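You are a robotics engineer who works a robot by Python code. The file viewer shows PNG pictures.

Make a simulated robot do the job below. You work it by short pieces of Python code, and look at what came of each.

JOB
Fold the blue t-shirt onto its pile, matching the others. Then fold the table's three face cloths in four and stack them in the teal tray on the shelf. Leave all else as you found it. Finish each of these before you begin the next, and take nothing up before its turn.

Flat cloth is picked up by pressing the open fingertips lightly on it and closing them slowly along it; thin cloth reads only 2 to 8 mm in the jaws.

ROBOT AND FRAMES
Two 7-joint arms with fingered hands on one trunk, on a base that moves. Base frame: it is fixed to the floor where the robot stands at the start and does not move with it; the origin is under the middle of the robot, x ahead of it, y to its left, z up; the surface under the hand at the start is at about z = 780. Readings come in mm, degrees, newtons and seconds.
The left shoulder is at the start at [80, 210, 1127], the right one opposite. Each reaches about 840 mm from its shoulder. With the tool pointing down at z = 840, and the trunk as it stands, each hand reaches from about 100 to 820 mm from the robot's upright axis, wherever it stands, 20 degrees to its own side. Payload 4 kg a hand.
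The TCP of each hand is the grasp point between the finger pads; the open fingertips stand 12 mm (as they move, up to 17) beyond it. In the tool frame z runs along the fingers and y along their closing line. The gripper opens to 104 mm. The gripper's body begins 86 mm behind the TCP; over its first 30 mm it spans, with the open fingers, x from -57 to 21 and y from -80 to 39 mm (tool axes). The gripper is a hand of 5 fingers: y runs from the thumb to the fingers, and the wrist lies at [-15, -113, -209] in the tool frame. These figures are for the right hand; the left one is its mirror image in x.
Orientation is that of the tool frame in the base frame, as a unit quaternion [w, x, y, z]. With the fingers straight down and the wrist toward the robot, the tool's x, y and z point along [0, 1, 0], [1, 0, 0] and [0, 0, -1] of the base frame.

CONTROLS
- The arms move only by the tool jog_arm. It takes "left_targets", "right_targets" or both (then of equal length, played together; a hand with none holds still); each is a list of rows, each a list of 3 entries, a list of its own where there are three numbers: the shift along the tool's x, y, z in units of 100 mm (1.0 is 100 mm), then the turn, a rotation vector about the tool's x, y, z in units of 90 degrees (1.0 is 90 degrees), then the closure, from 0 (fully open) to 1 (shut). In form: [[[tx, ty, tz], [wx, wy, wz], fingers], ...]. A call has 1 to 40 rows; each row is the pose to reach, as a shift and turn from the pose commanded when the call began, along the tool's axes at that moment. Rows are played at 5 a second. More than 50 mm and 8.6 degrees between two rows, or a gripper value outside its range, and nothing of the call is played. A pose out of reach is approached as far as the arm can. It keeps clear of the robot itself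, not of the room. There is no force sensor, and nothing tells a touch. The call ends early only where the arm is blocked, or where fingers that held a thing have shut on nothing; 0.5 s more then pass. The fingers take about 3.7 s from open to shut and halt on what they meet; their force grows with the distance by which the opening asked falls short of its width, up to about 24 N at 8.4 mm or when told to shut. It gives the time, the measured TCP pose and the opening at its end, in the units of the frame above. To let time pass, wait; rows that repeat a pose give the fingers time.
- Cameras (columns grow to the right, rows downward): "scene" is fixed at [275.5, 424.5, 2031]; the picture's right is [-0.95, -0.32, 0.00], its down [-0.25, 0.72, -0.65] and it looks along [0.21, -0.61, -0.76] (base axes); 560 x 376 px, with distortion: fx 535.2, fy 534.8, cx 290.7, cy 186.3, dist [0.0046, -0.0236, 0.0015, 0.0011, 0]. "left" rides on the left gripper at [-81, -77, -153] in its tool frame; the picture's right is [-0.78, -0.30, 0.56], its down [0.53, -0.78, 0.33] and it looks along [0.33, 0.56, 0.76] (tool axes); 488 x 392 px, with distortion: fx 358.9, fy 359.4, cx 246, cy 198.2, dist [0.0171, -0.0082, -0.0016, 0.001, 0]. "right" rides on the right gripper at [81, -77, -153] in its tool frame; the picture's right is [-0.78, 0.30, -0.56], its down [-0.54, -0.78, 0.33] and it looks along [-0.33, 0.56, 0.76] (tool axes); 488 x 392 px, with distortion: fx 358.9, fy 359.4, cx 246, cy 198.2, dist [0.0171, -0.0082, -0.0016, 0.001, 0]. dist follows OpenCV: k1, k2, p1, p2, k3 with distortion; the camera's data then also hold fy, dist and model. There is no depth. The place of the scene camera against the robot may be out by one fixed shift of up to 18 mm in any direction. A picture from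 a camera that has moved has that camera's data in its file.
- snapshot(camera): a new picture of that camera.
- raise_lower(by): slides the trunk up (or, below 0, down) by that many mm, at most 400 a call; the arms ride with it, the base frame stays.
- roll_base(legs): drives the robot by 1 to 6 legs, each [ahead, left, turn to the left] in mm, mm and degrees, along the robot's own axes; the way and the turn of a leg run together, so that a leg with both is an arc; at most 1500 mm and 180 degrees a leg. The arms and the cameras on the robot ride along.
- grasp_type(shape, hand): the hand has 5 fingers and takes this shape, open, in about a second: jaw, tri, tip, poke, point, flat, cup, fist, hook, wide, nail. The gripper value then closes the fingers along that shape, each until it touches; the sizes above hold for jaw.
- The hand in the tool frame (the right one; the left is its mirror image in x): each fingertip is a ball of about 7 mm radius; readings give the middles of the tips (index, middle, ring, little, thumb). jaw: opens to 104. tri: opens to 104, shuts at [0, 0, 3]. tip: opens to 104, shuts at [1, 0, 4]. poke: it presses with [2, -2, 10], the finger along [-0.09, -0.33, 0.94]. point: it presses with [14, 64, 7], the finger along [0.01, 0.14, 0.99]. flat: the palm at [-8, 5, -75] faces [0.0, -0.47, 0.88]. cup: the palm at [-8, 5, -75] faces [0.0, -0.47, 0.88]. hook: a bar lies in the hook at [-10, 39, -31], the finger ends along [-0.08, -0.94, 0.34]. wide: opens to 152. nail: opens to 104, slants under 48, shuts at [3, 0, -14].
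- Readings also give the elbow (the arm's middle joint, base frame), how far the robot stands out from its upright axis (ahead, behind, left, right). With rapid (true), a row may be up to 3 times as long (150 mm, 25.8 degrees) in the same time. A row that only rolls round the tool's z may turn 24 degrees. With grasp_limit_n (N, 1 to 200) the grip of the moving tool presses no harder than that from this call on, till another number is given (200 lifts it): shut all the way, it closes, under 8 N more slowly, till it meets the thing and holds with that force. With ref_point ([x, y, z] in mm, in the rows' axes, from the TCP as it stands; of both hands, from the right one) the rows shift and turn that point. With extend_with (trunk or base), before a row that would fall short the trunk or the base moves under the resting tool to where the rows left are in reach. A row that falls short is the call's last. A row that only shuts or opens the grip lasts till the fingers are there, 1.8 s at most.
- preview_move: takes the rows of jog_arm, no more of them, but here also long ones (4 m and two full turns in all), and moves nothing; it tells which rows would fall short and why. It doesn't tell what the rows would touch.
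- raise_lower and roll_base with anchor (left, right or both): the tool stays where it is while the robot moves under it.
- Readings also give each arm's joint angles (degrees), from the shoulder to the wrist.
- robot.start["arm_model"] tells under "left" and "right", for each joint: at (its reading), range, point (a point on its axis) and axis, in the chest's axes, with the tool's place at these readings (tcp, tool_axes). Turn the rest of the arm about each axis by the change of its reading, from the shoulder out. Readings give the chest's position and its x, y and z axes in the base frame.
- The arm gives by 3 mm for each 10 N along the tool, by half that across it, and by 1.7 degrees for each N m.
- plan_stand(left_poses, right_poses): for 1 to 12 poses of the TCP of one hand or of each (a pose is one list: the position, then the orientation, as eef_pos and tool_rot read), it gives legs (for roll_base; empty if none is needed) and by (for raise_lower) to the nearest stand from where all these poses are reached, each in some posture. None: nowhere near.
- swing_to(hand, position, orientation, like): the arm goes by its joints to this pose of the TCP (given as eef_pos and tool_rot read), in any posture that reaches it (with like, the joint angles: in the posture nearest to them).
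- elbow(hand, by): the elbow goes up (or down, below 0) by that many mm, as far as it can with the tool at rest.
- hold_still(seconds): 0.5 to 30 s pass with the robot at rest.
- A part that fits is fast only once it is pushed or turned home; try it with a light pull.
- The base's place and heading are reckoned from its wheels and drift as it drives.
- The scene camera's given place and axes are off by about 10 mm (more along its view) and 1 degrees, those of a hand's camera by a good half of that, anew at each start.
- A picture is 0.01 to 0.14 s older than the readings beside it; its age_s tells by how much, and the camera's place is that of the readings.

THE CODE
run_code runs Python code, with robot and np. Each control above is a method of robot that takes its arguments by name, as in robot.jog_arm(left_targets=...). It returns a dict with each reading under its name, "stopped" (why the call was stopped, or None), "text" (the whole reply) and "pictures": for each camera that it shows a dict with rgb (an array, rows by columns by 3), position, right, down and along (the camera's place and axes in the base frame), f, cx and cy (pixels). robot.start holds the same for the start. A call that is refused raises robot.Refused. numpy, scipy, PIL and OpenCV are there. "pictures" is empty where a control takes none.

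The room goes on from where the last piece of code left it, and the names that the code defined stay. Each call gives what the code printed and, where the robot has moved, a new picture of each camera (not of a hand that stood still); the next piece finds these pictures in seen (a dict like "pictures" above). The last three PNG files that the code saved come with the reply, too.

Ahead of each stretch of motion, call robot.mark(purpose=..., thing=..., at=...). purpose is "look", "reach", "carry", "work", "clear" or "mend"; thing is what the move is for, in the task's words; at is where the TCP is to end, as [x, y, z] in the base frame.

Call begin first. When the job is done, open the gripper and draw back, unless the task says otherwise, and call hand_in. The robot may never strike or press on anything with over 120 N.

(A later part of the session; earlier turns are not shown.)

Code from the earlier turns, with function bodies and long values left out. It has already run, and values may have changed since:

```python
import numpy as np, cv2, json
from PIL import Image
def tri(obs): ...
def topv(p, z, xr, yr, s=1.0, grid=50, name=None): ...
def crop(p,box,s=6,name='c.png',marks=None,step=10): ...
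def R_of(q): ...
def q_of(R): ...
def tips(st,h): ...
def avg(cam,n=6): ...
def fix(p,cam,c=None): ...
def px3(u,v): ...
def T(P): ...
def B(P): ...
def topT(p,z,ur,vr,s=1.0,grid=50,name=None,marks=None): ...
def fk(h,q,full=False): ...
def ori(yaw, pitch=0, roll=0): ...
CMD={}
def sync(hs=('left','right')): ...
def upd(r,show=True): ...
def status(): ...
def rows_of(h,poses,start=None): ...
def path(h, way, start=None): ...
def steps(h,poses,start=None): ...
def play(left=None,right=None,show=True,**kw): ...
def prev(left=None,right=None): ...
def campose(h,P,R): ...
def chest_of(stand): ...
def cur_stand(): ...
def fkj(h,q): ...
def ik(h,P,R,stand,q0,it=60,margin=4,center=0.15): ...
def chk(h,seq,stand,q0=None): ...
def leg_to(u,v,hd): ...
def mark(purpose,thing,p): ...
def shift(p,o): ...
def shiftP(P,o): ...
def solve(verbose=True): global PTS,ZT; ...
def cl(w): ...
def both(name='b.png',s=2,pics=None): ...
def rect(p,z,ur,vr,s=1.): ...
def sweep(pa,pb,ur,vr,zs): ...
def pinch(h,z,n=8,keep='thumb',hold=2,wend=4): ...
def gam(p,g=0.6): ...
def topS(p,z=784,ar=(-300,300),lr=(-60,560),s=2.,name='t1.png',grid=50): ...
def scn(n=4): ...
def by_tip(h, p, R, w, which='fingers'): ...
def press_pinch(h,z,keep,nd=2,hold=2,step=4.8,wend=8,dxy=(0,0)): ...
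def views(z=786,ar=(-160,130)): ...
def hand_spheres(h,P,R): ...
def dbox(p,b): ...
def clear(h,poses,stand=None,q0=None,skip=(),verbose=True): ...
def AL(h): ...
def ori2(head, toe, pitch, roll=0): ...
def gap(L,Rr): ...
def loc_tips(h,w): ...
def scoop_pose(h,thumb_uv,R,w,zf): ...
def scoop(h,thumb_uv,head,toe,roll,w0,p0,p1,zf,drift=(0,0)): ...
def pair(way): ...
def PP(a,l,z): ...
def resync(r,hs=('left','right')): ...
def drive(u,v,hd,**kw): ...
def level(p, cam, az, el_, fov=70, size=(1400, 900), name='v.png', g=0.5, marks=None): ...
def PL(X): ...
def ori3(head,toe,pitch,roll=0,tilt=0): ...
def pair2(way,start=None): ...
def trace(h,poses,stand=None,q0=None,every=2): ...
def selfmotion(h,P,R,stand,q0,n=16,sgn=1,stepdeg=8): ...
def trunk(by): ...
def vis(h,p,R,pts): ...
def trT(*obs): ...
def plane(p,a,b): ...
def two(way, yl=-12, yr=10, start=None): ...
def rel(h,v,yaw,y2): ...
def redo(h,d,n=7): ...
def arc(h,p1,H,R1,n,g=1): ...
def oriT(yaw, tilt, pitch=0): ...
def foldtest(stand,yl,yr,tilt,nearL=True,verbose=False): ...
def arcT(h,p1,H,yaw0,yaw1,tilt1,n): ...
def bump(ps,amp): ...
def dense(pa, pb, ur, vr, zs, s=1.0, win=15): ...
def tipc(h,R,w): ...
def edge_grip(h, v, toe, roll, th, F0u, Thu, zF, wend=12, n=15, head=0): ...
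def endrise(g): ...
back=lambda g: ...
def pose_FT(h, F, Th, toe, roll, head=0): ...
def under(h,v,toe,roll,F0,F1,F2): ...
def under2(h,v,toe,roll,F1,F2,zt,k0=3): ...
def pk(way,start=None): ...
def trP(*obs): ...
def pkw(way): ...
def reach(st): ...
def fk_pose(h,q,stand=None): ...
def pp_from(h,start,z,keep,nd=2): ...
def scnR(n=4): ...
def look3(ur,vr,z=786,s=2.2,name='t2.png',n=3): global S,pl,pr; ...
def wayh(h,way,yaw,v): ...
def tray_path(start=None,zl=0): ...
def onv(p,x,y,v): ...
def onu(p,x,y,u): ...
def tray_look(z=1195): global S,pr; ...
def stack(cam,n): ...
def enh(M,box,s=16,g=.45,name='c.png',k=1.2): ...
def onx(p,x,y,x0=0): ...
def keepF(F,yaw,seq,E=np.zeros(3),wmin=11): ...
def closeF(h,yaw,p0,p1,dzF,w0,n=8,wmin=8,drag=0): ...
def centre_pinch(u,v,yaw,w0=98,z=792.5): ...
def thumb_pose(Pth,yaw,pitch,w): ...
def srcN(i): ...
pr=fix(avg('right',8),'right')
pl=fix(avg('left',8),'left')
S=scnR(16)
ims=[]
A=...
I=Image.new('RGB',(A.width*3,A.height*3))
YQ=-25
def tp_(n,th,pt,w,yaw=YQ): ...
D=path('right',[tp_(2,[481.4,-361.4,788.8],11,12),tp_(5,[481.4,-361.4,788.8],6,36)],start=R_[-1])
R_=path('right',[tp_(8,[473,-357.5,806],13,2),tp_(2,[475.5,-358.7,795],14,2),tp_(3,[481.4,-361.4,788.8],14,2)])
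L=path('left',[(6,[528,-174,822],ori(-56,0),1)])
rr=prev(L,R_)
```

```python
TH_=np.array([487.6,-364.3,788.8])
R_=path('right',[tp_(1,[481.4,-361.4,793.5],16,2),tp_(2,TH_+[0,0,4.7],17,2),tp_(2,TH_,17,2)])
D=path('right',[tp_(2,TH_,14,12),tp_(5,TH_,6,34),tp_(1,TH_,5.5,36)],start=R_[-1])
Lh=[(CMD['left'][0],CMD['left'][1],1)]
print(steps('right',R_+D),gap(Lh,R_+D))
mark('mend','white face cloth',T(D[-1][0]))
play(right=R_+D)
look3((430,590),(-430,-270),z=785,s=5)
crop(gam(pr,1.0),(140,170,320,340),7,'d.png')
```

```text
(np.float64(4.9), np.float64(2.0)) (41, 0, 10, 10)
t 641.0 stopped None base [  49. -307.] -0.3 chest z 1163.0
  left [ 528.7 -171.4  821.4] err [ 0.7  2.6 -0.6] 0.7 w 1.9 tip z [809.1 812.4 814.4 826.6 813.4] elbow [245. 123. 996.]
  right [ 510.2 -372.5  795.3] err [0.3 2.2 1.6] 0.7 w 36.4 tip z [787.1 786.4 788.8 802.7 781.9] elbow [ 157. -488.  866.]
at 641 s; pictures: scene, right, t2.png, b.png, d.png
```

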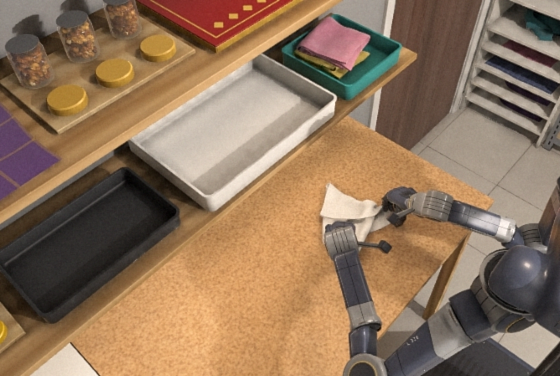

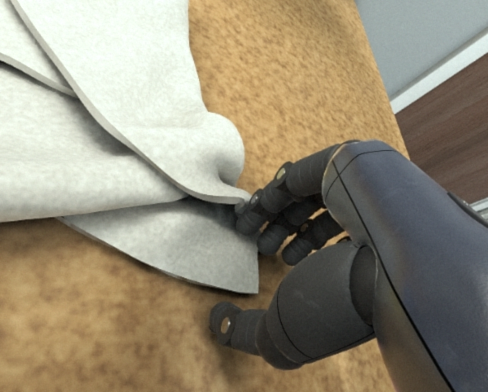

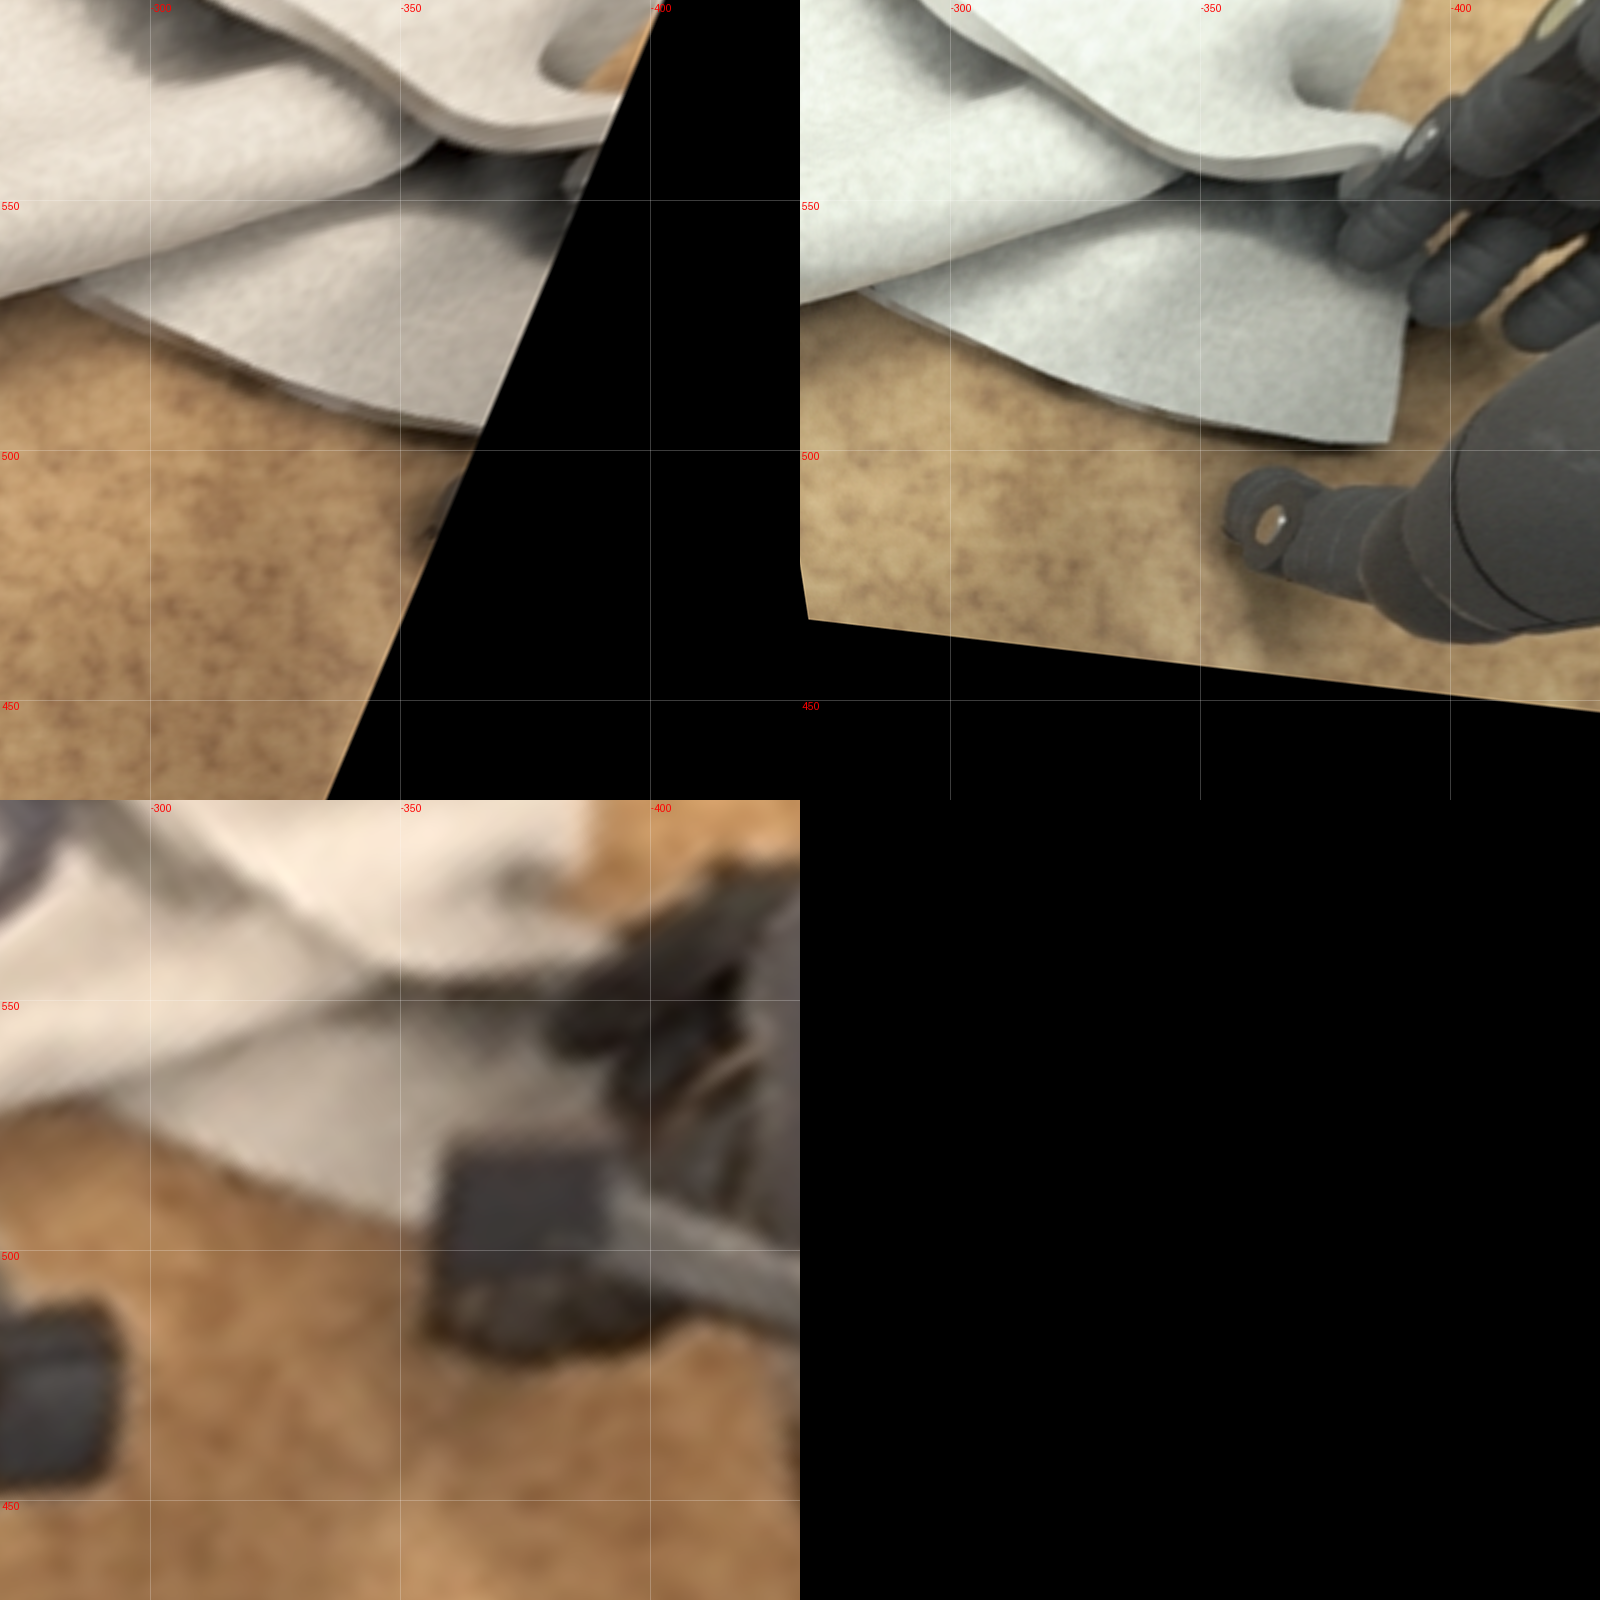

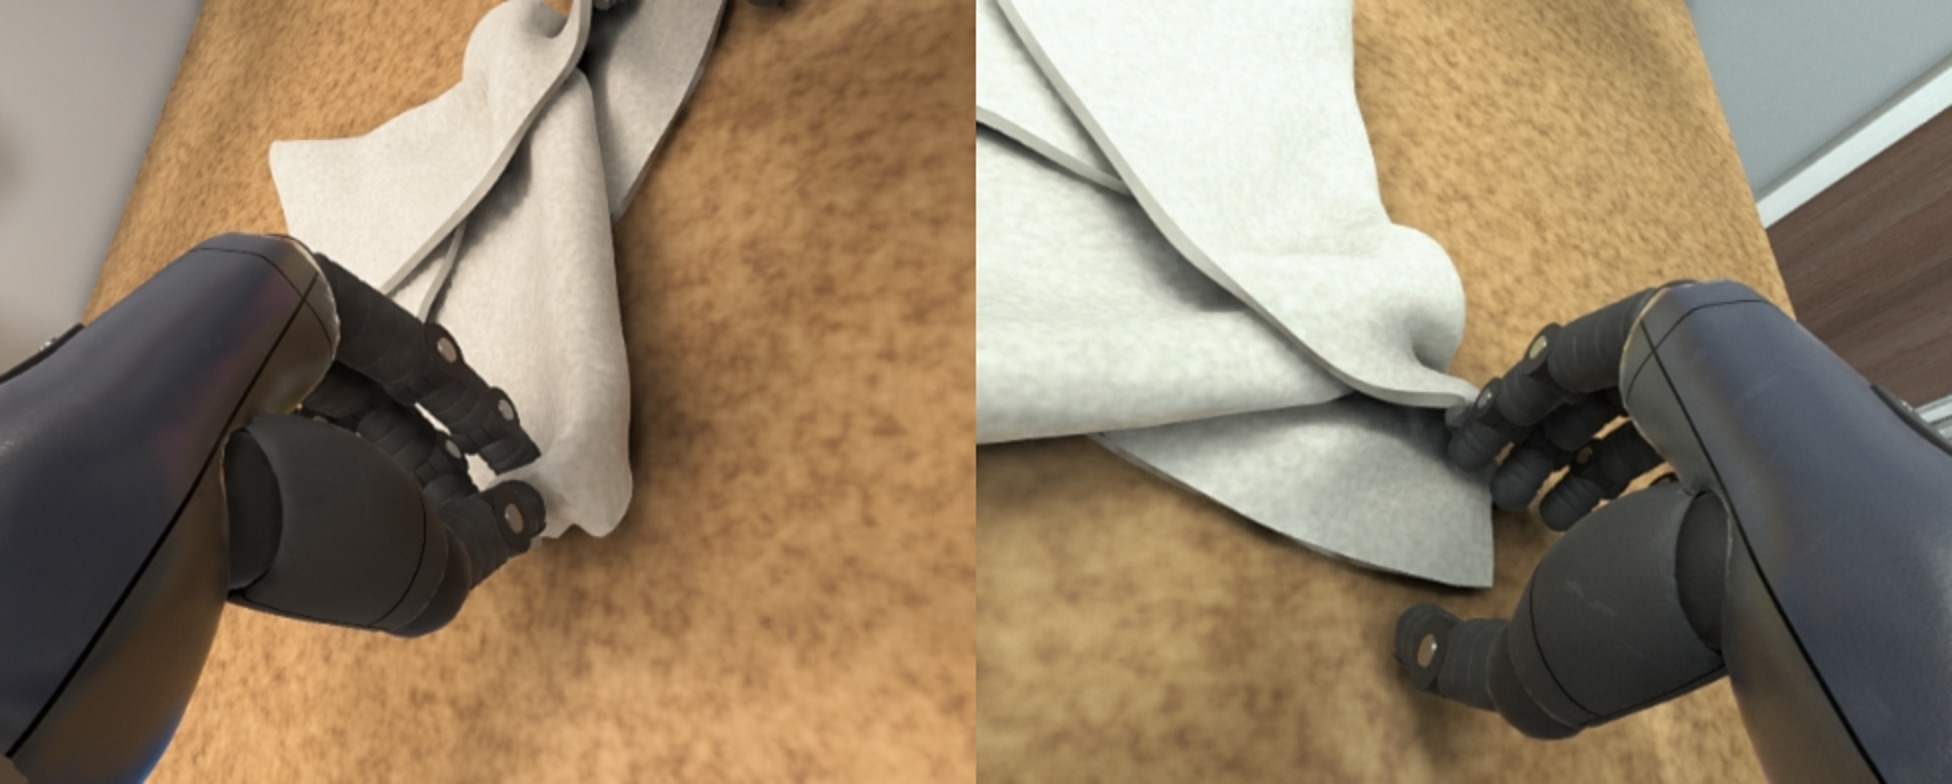

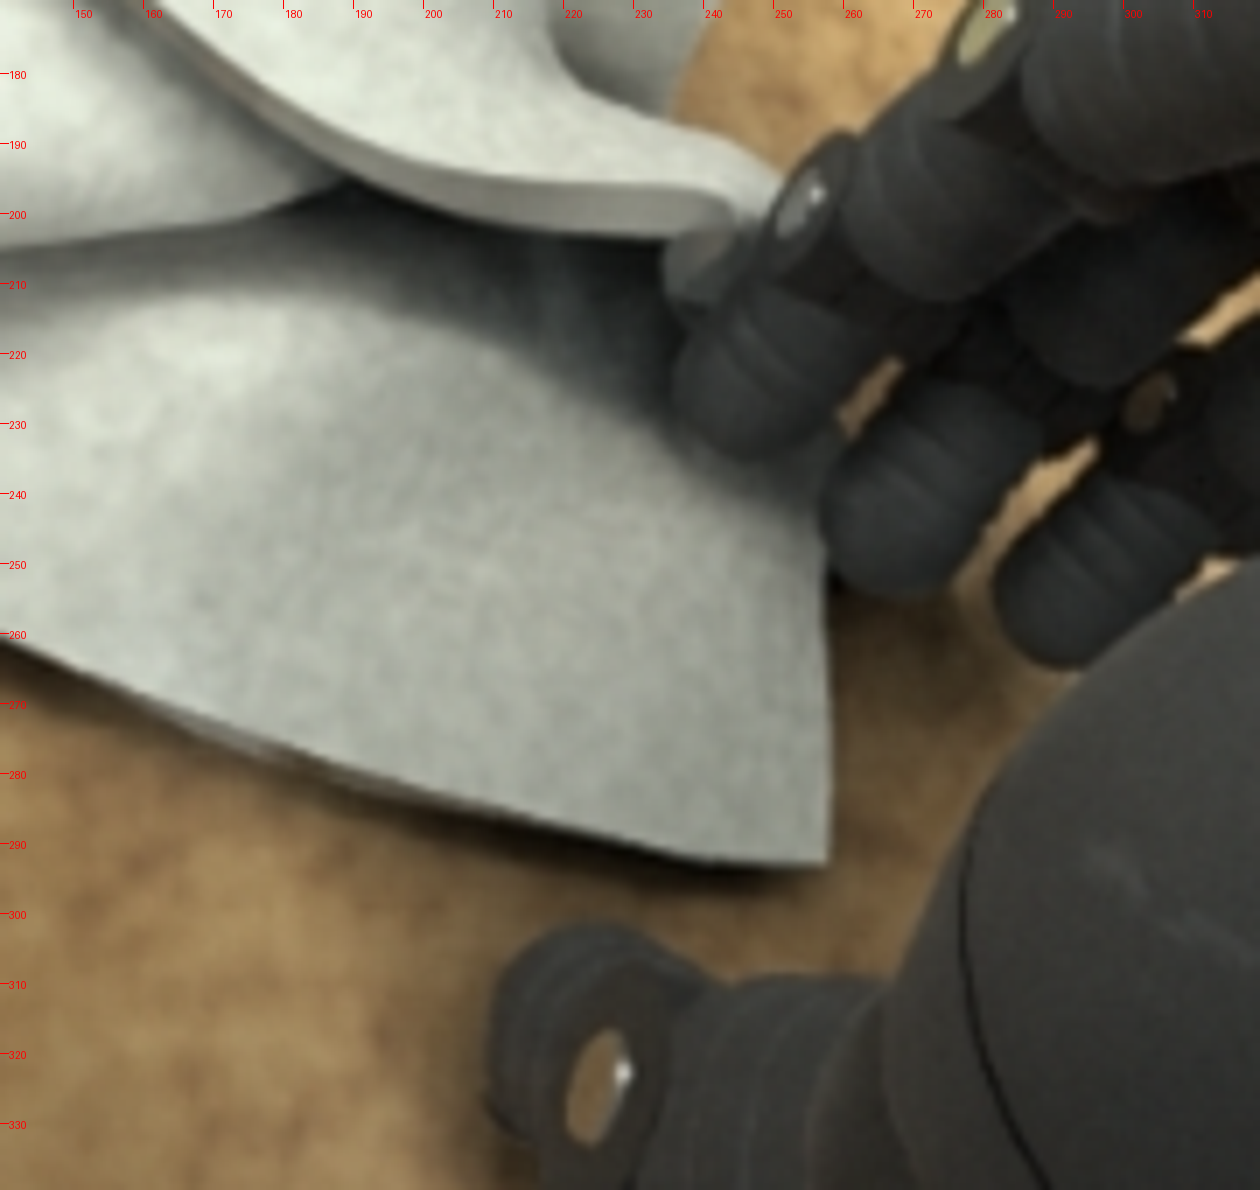

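```python
TH_=np.array([493.3,-369,787.4]); YQ2=2
R_=path('right',[tp_(1,[487.6,-364.3,793],5.5,35),tp_(4,TH_+[0,0,6.5],4,29,YQ2),tp_(2,TH_,2.4,29,YQ2)])
C_=[(B(thumb_pose(TH_,YQ2,2.4+2.6*i/6,max(29*(1-i/6),7))),ori(YQ2,2.4+2.6*i/6),cl(29*(1-i/6))) for i in range(1,7)]
C_=C_+[C_[-1]]*2
print(steps('right',R_+C_),[T(a[0]).round(1) for a in (R_[-1],C_[-1])])
mark('mend','white face cloth',T(C_[-1][0]))
play(right=R_+C_)
look3((430,590),(-430,-270),z=785,s=5)
crop(gam(pr,1.0),(140,170,320,340),7,'d.png')
```

```text
(np.float64(4.2), np.float64(6.8)) [array([ 514.7, -368.3,  790.8]), array([ 503.5, -368.6,  790.8])]
t 644.6 stopped None base [  49. -307.] -0.4 chest z 1163.0
  left [ 528.7 -171.8  821.5] err [ 0.7  2.2 -0.5] 0.7 w 1.9 tip z [809.1 812.5 814.5 826.7 813.5] elbow [246. 122. 996.]
  right [ 504.  -366.6  794.8] err [0.4 2.  4. ] 0.6 w 0.0 tip z [783.5 783.2 786.6 799.9 783.9] elbow [ 129. -513.  863.]
at 645 s; pictures: scene, right, t2.png, b.png, d.png
```

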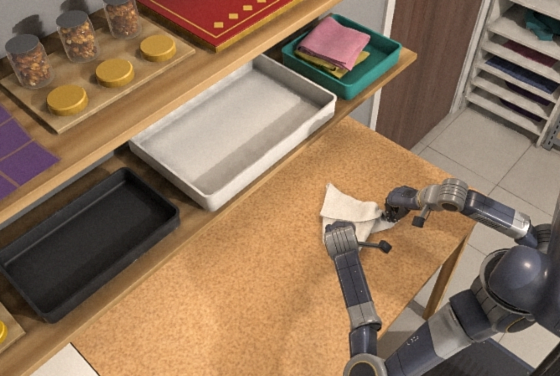

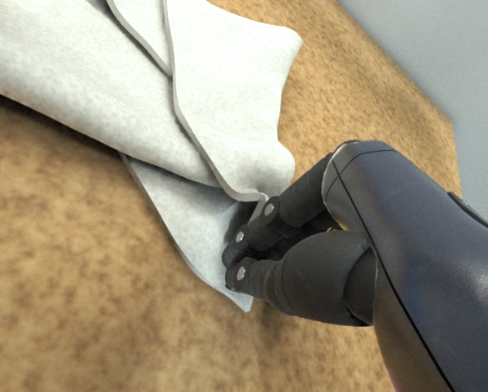

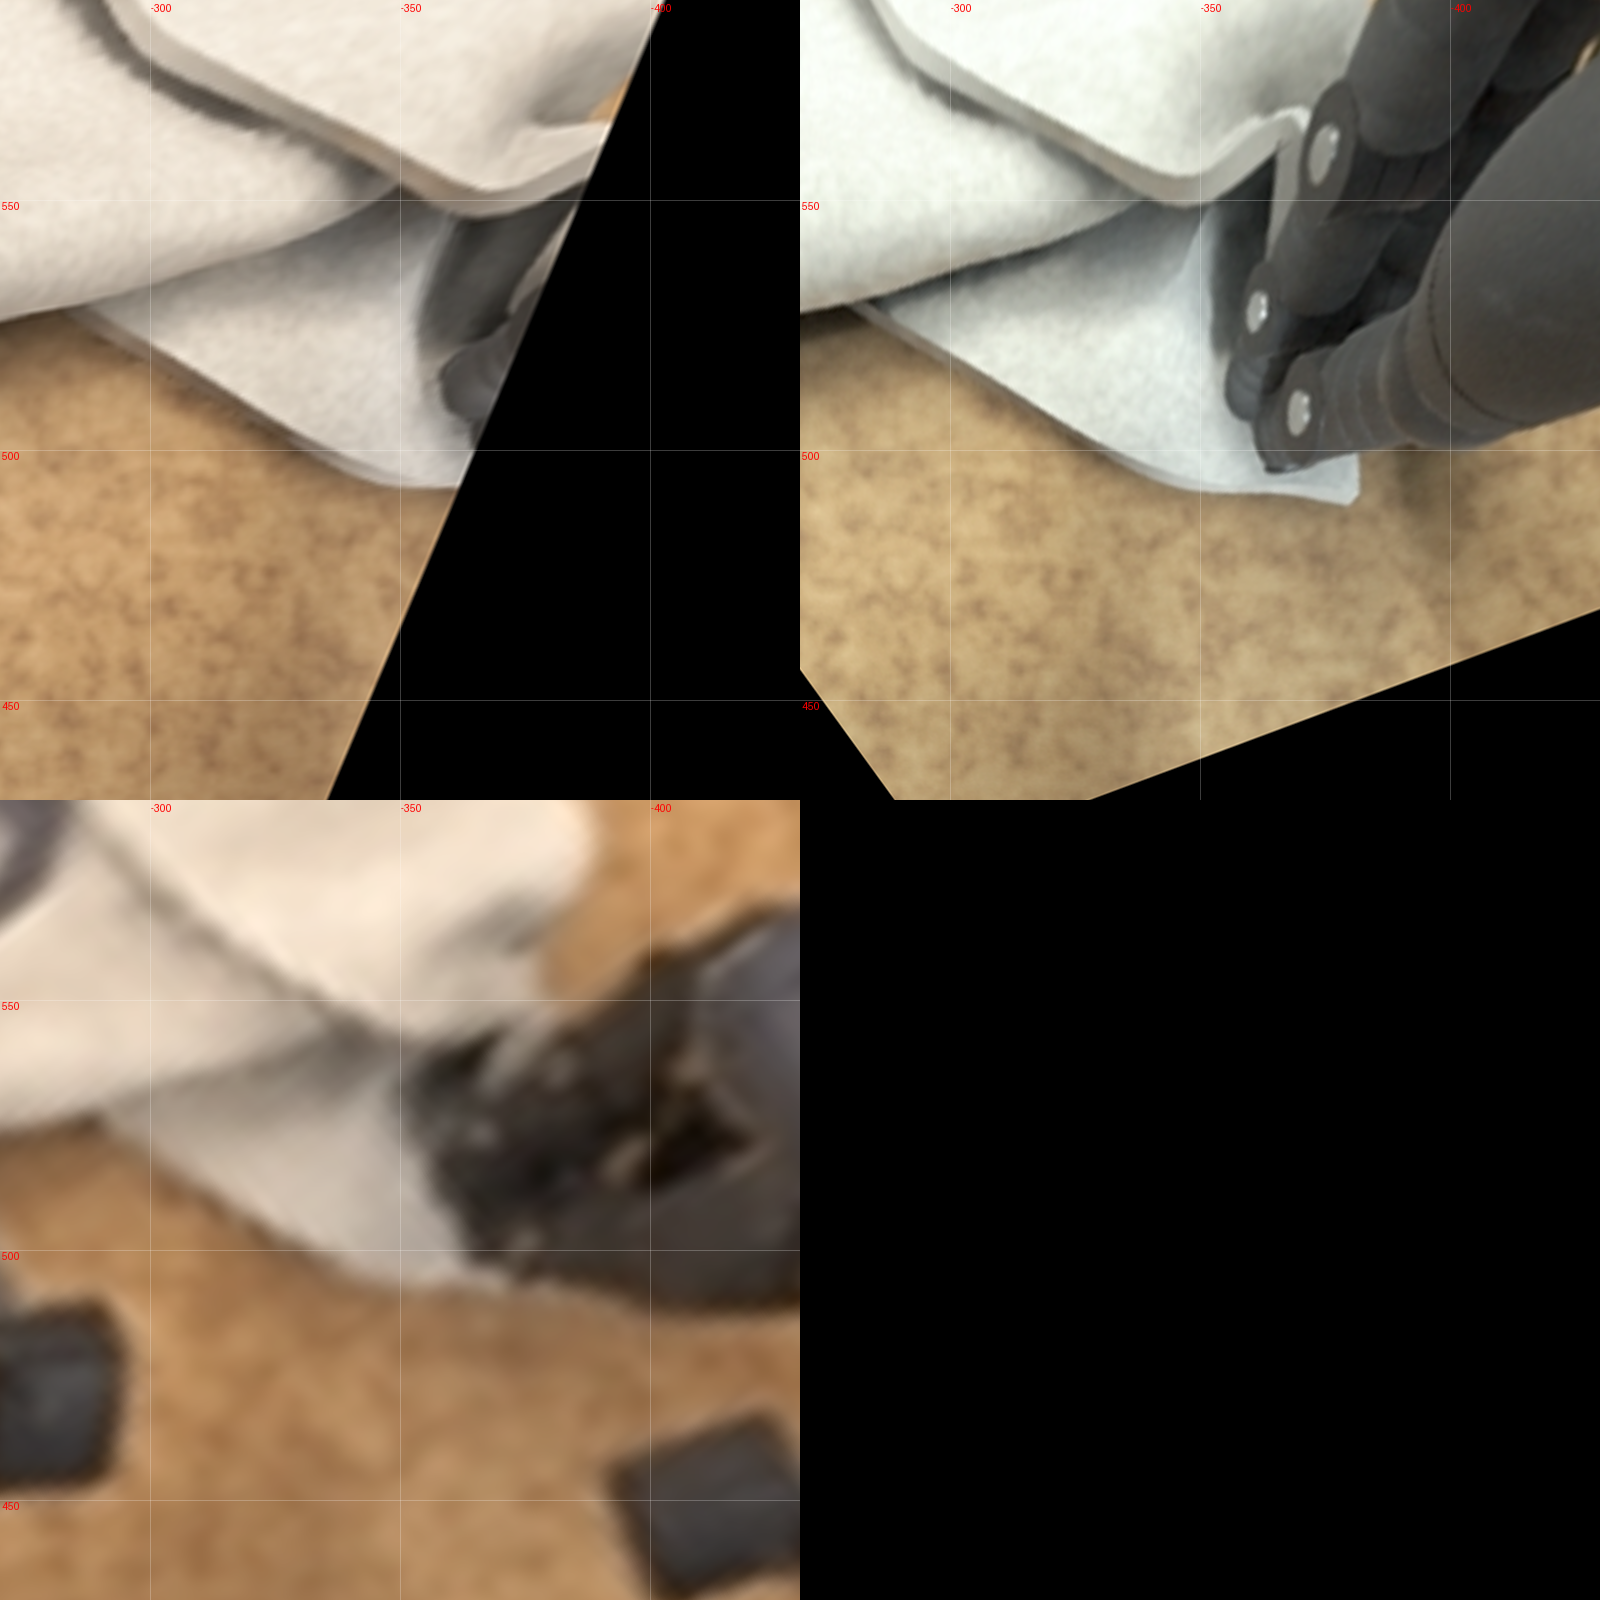

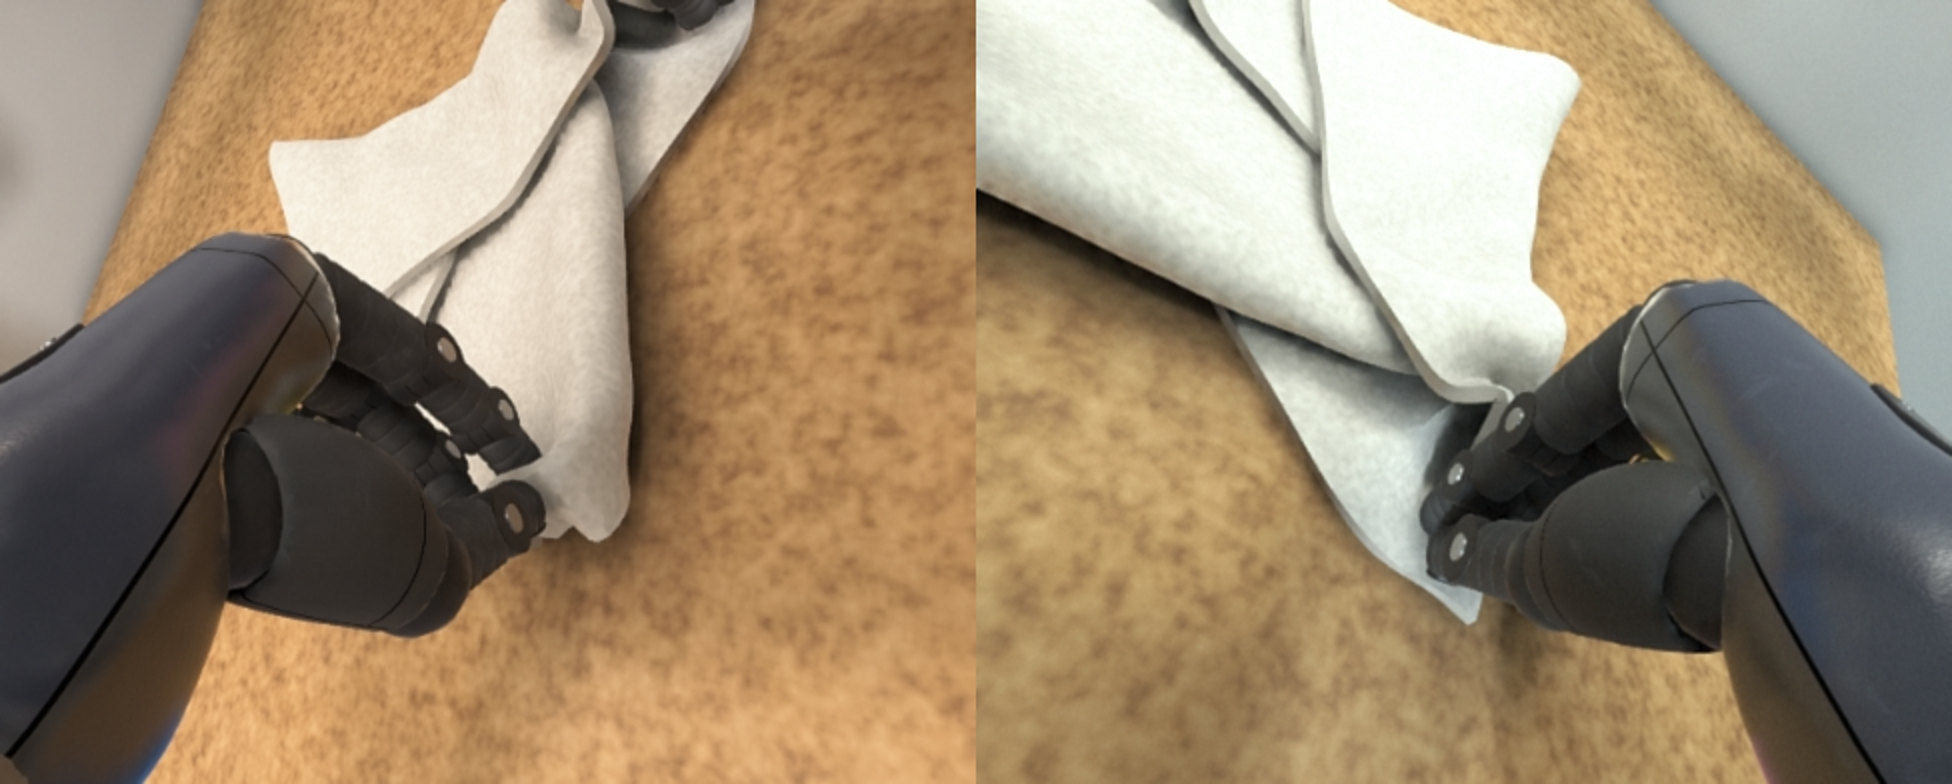

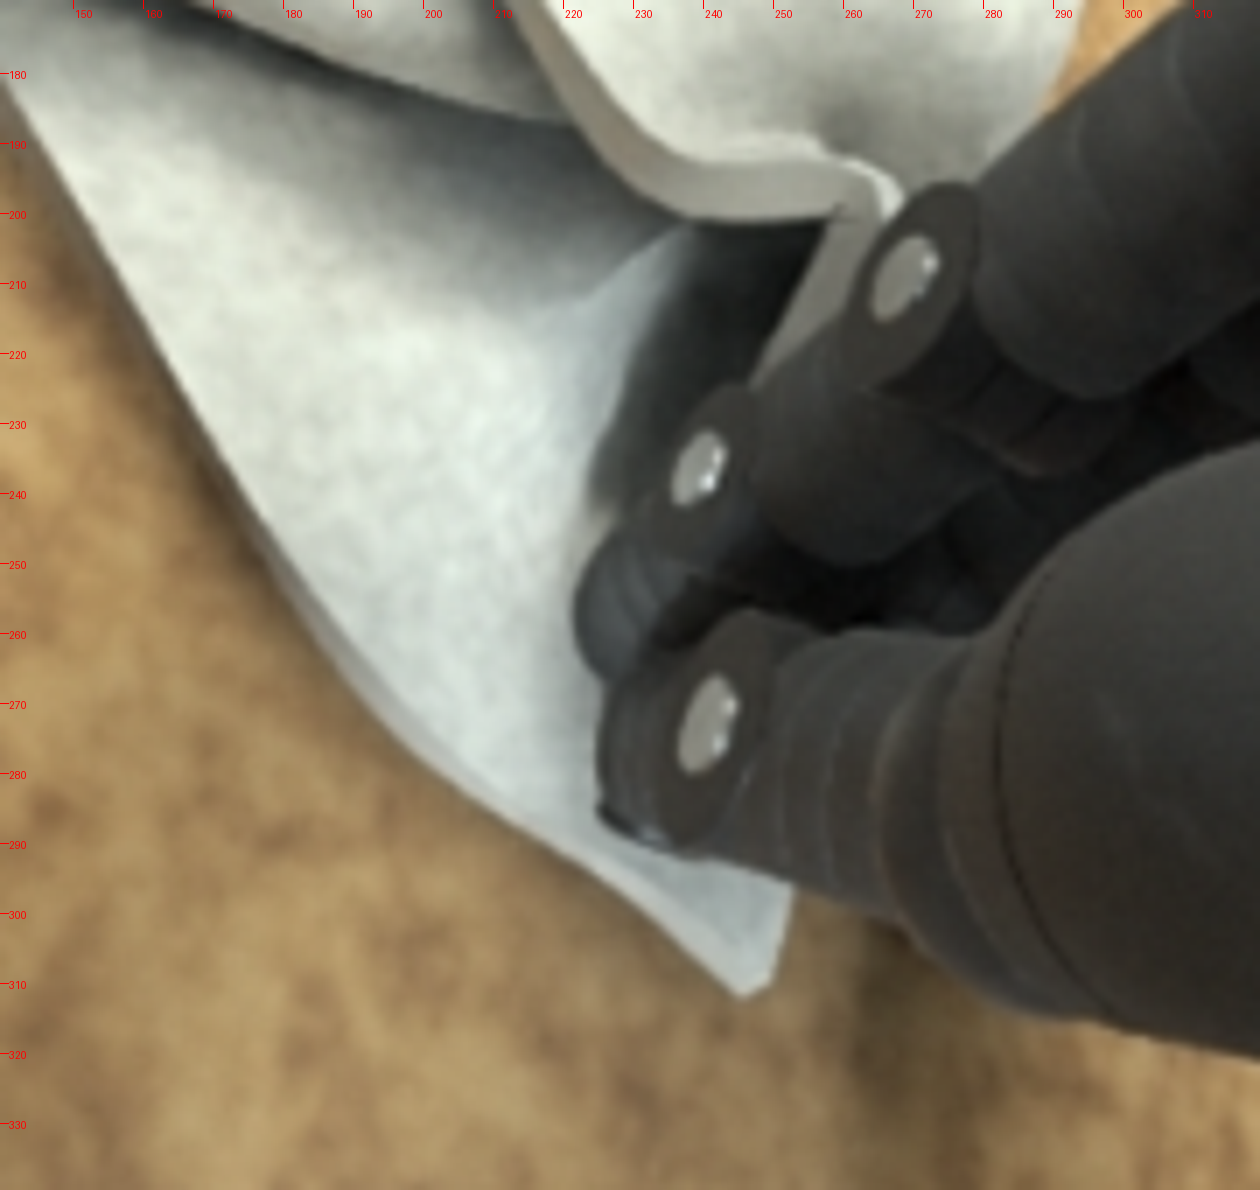

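```python
TH_=np.array([495.9,-368.9,787.4])
D=path('right',[tp_(2,TH_,14,0.1,2),tp_(2,TH_,10,10,1),tp_(3,TH_,6,24,0),tp_(4,TH_,3.8,42,-1),tp_(1,TH_,3.8,42,-1)])
print(steps('right',D),gap(Lh,D))
mark('mend','white face cloth',T(D[-1][0]))
play(right=D)
look3((450,610),(-430,-270),z=785,s=5)
crop(gam(pr,1.0),(140,150,320,340),7,'d.png')
```

```text
(np.float64(3.2), np.float64(4.5)) (80, 6, 10, 10)
t 647.5 stopped None base [  49. -307.] -0.4 chest z 1163.0
  left [ 528.7 -171.6  821.4] err [ 0.7  2.4 -0.6] 0.7 w 1.9 tip z [809.  812.4 814.4 826.6 813.4] elbow [246. 122. 996.]
  right [ 523.  -367.   794.8] err [-0.7  2.4  3. ] 0.5 w 40.9 tip z [785.9 785.8 790.2 800.6 784.6] elbow [ 150. -498.  864.]
at 648 s; pictures: scene, right, t2.png, b.png, d.png
```

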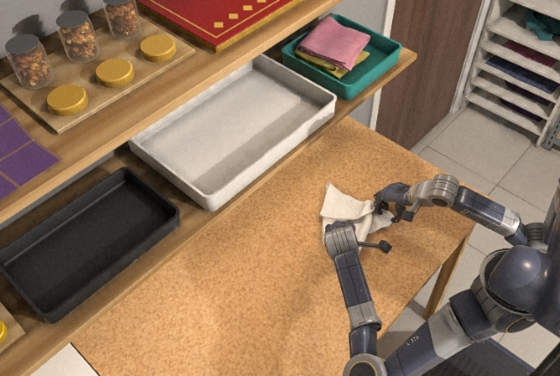

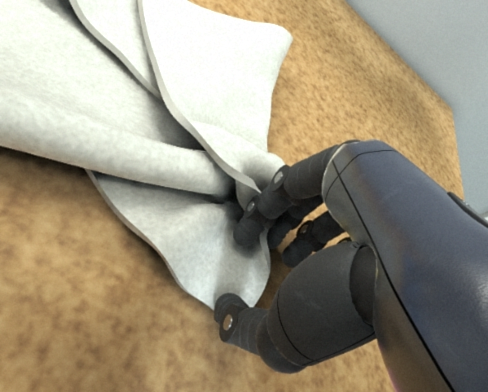

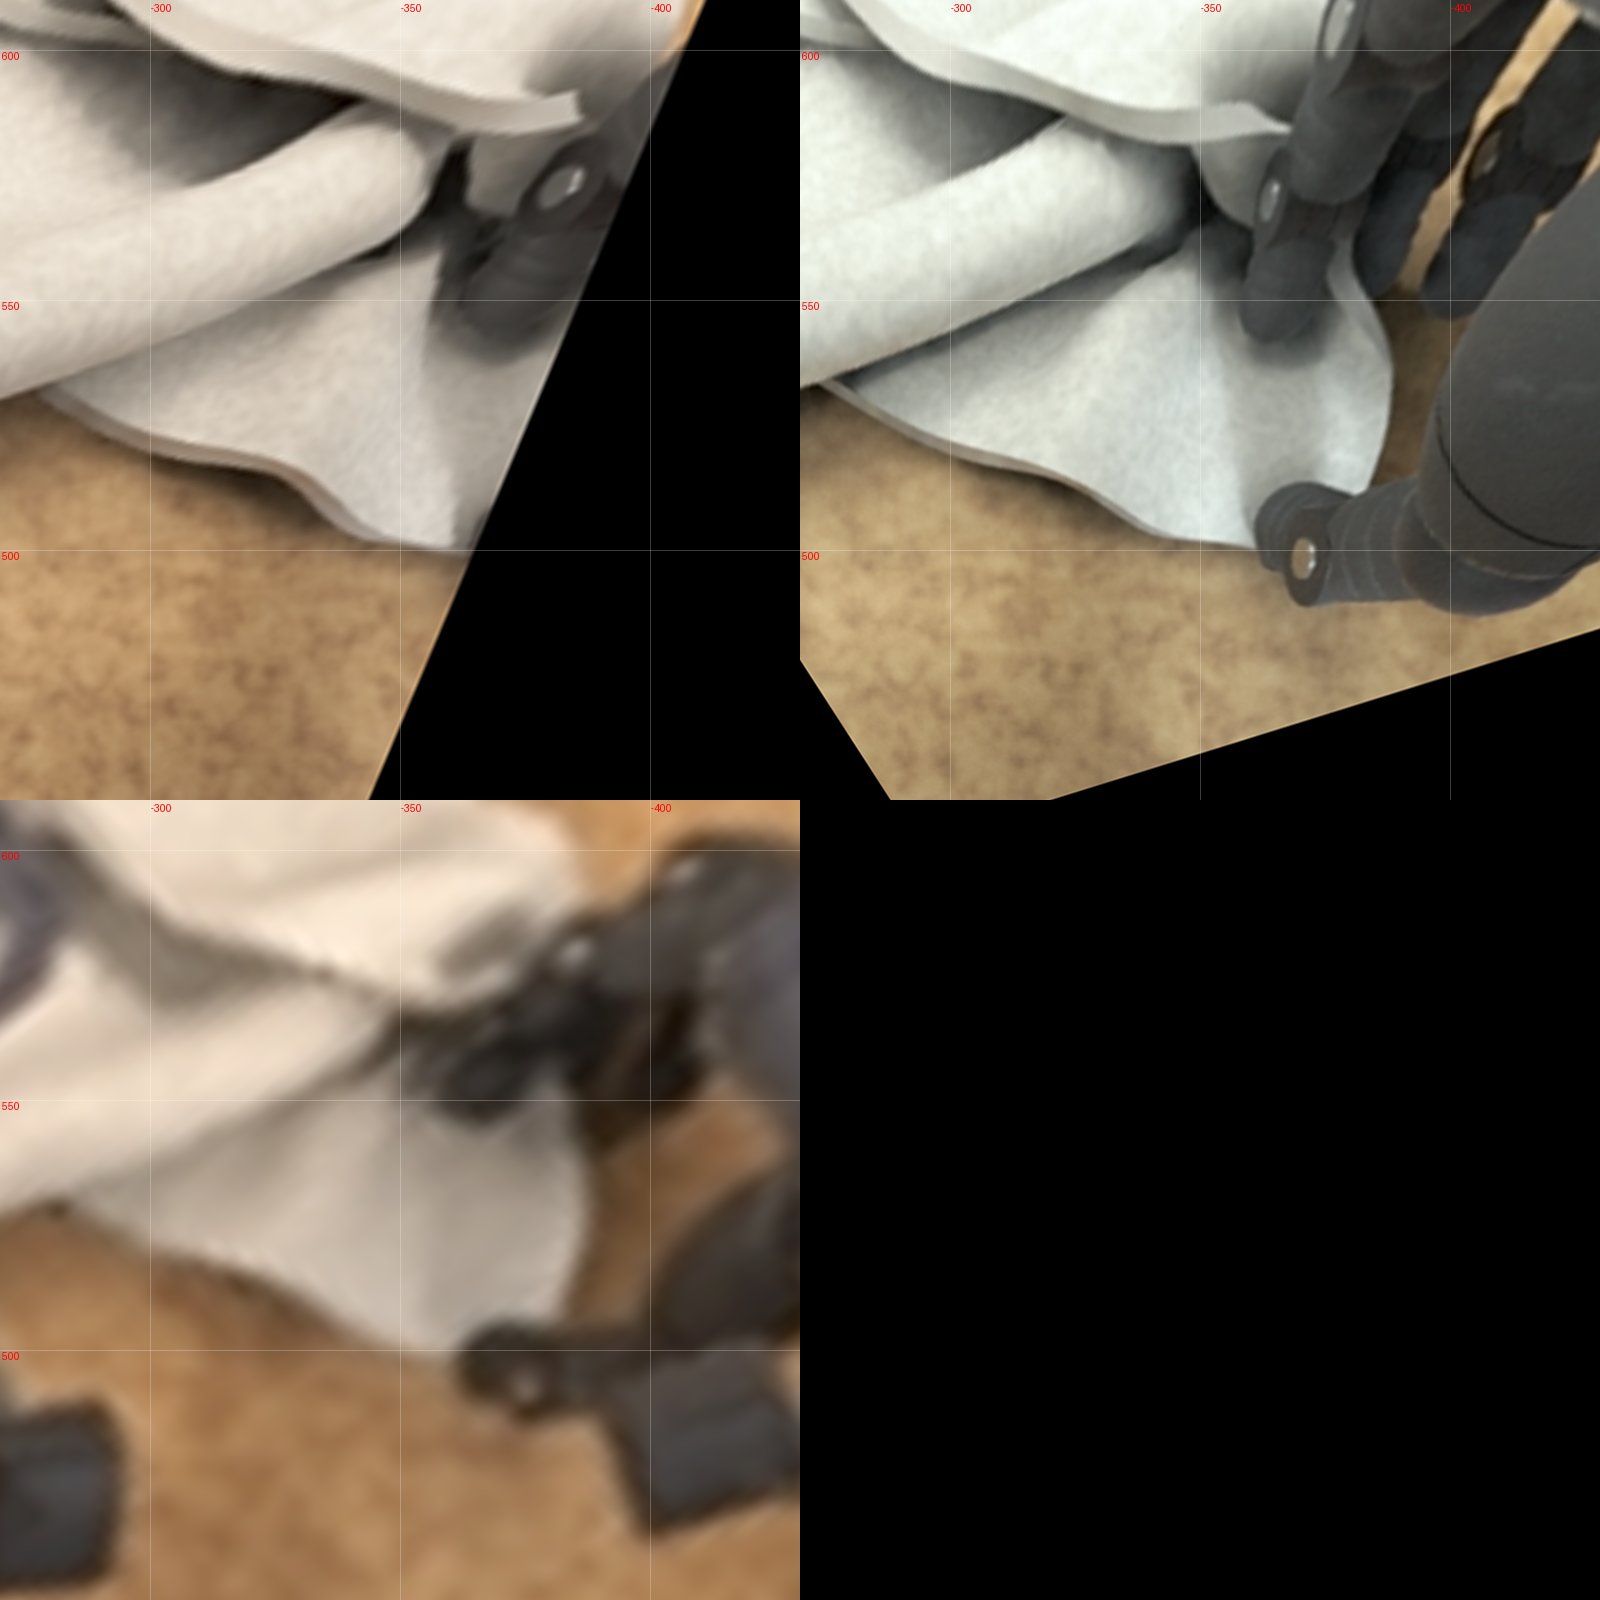

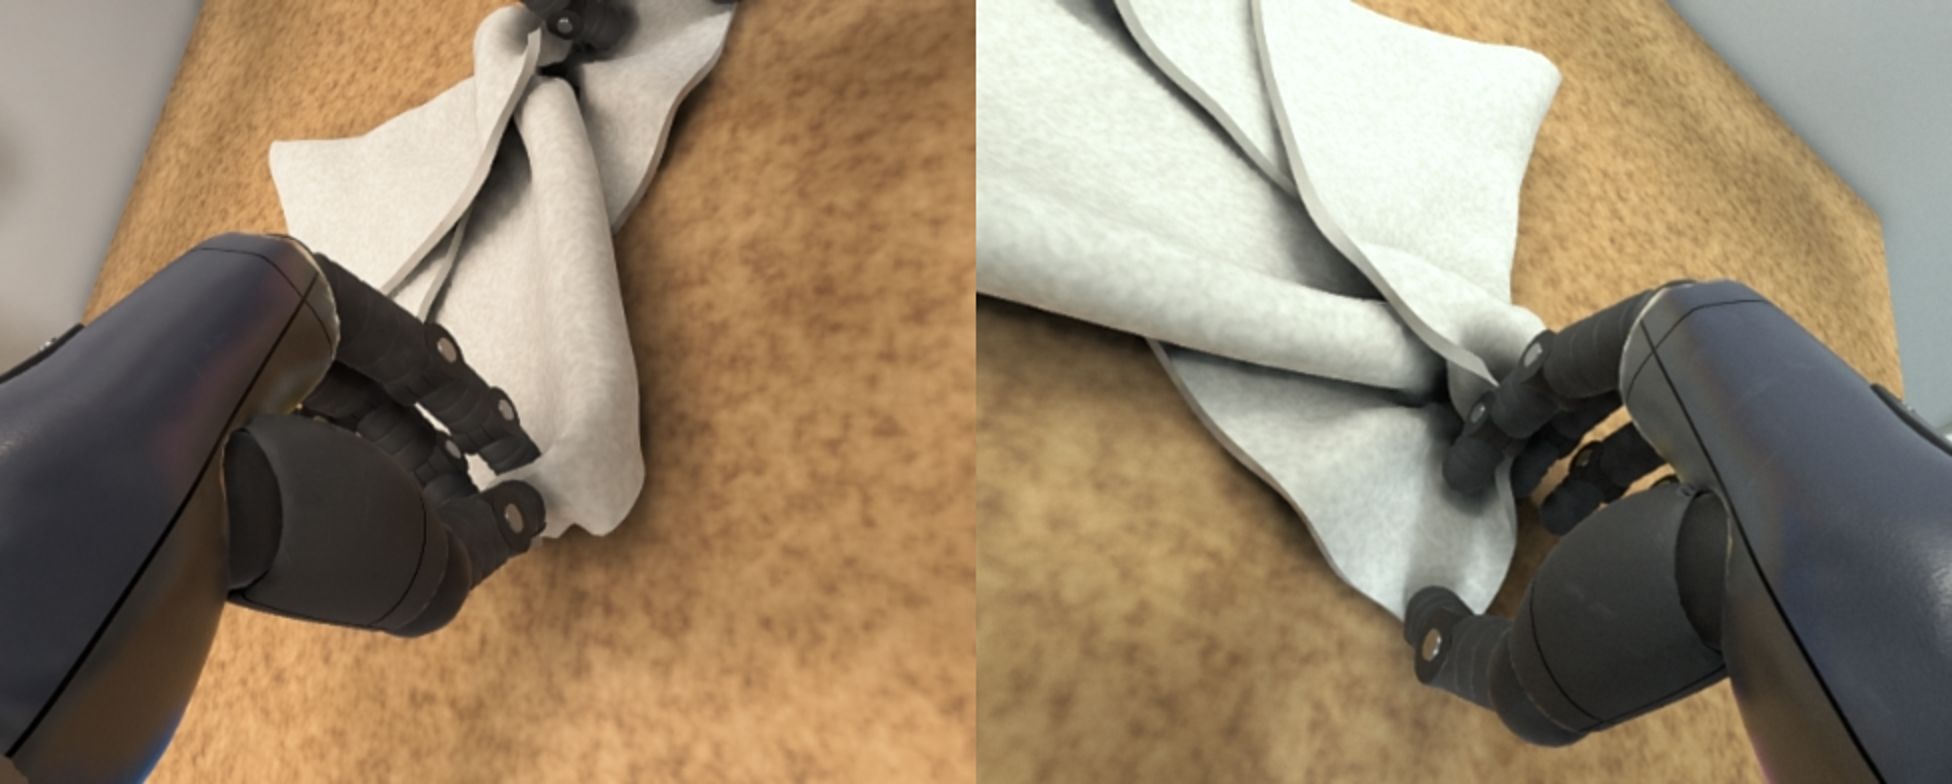

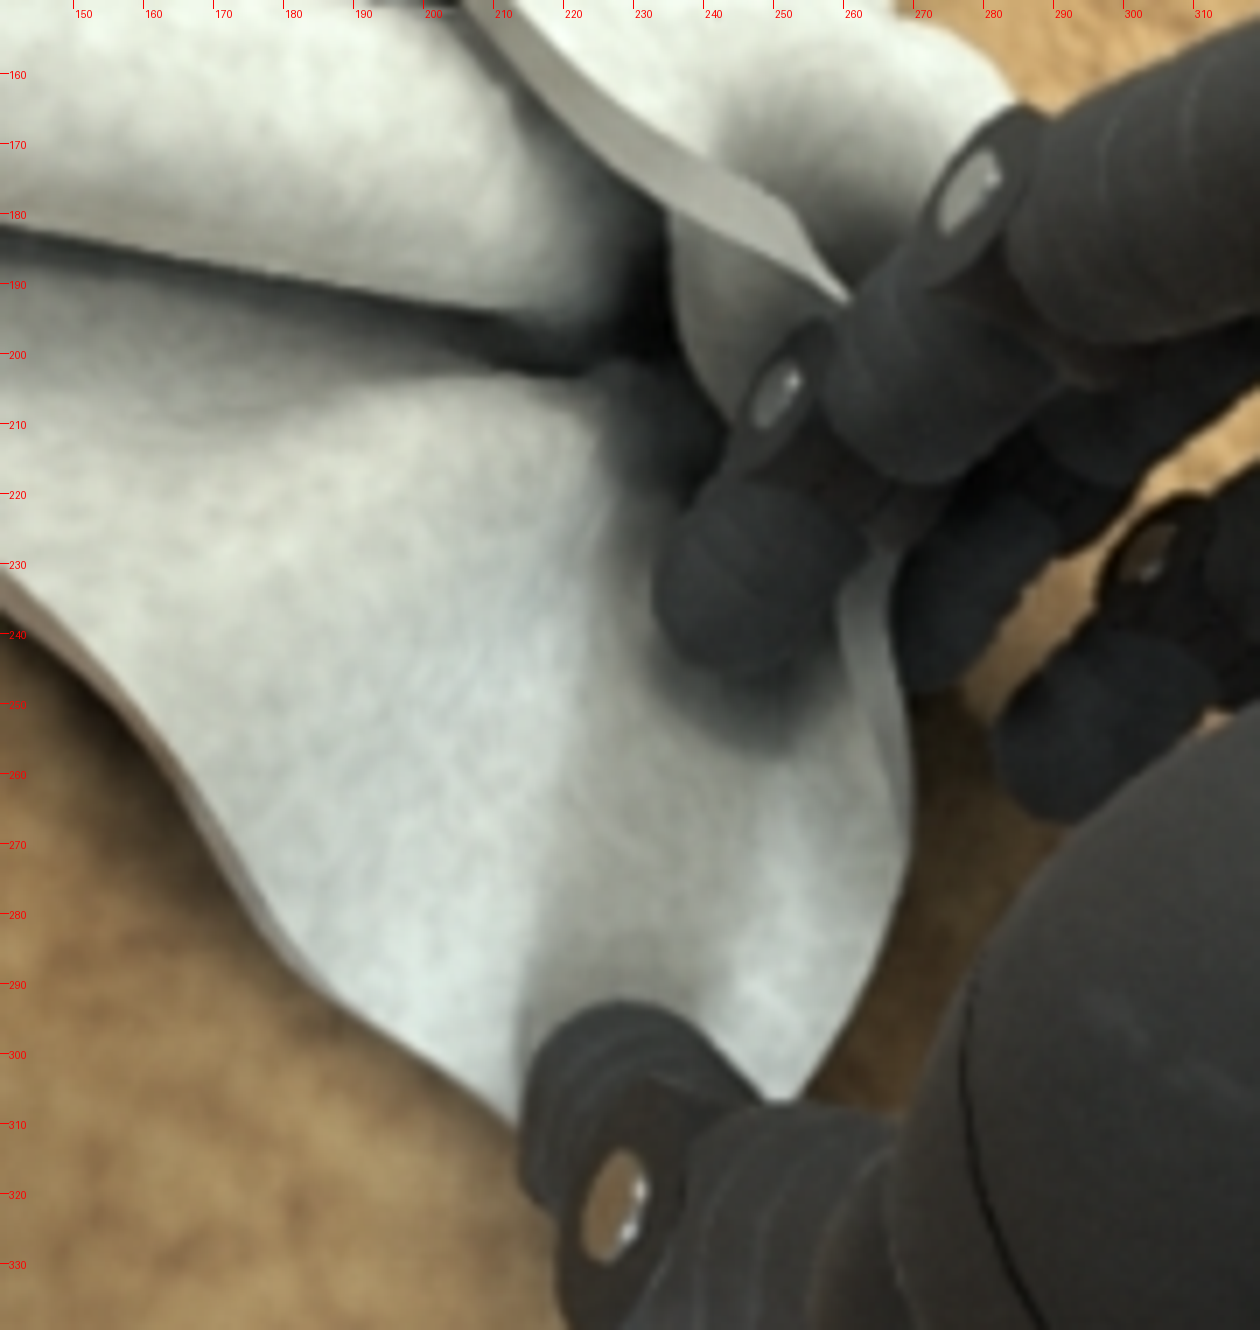

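```python
def fp_(n,F,pt,w,yaw):
    R0=ori(yaw,pt); return (n,np.array(F,float)-T(R0@np.array([0,w/2+7,4])),R0,cl(w))
F_=np.array([551.2,-369.9,789.0])
A_=path('right',[fp_(2,F_,-2.5,42,-1),fp_(2,F_,-2.5,36,-1),fp_(2,F_+[0,0,-0.6],2,36,-1)])
C_=pp_from('right',A_[-1],T(A_[-1][0])[2],'mid',nd=1)
print(steps('right',A_+C_),[T(a[0]).round(1) for a in (A_[-1],C_[-1])])
mark('mend','white face cloth',T(C_[-1][0]))
play(right=A_+C_)
look3((450,610),(-430,-270),z=785,s=5)
crop(gam(pr,1.0),(140,150,320,340),7,'d.png')
```

```text
(np.float64(1.5), np.float64(3.1)) [array([ 526.1, -369.5,  791.5]), array([ 526.1, -369.5,  791.5])]
t 651.6 stopped None base [  49. -307.] -0.3 chest z 1162.9
  left [ 529.  -171.5  821.3] err [ 1.   2.5 -0.7] 0.7 w 1.9 tip z [808.9 812.3 814.3 826.5 813.3] elbow [245. 123. 996.]
  right [ 526.4 -367.1  793.9] err [0.3 2.3 2.4] 0.6 w 6.9 tip z [783.4 783.8 787.1 797.9 786.6] elbow [ 156. -491.  865.]
at 652 s; pictures: scene, right, t2.png, b.png, d.png
```

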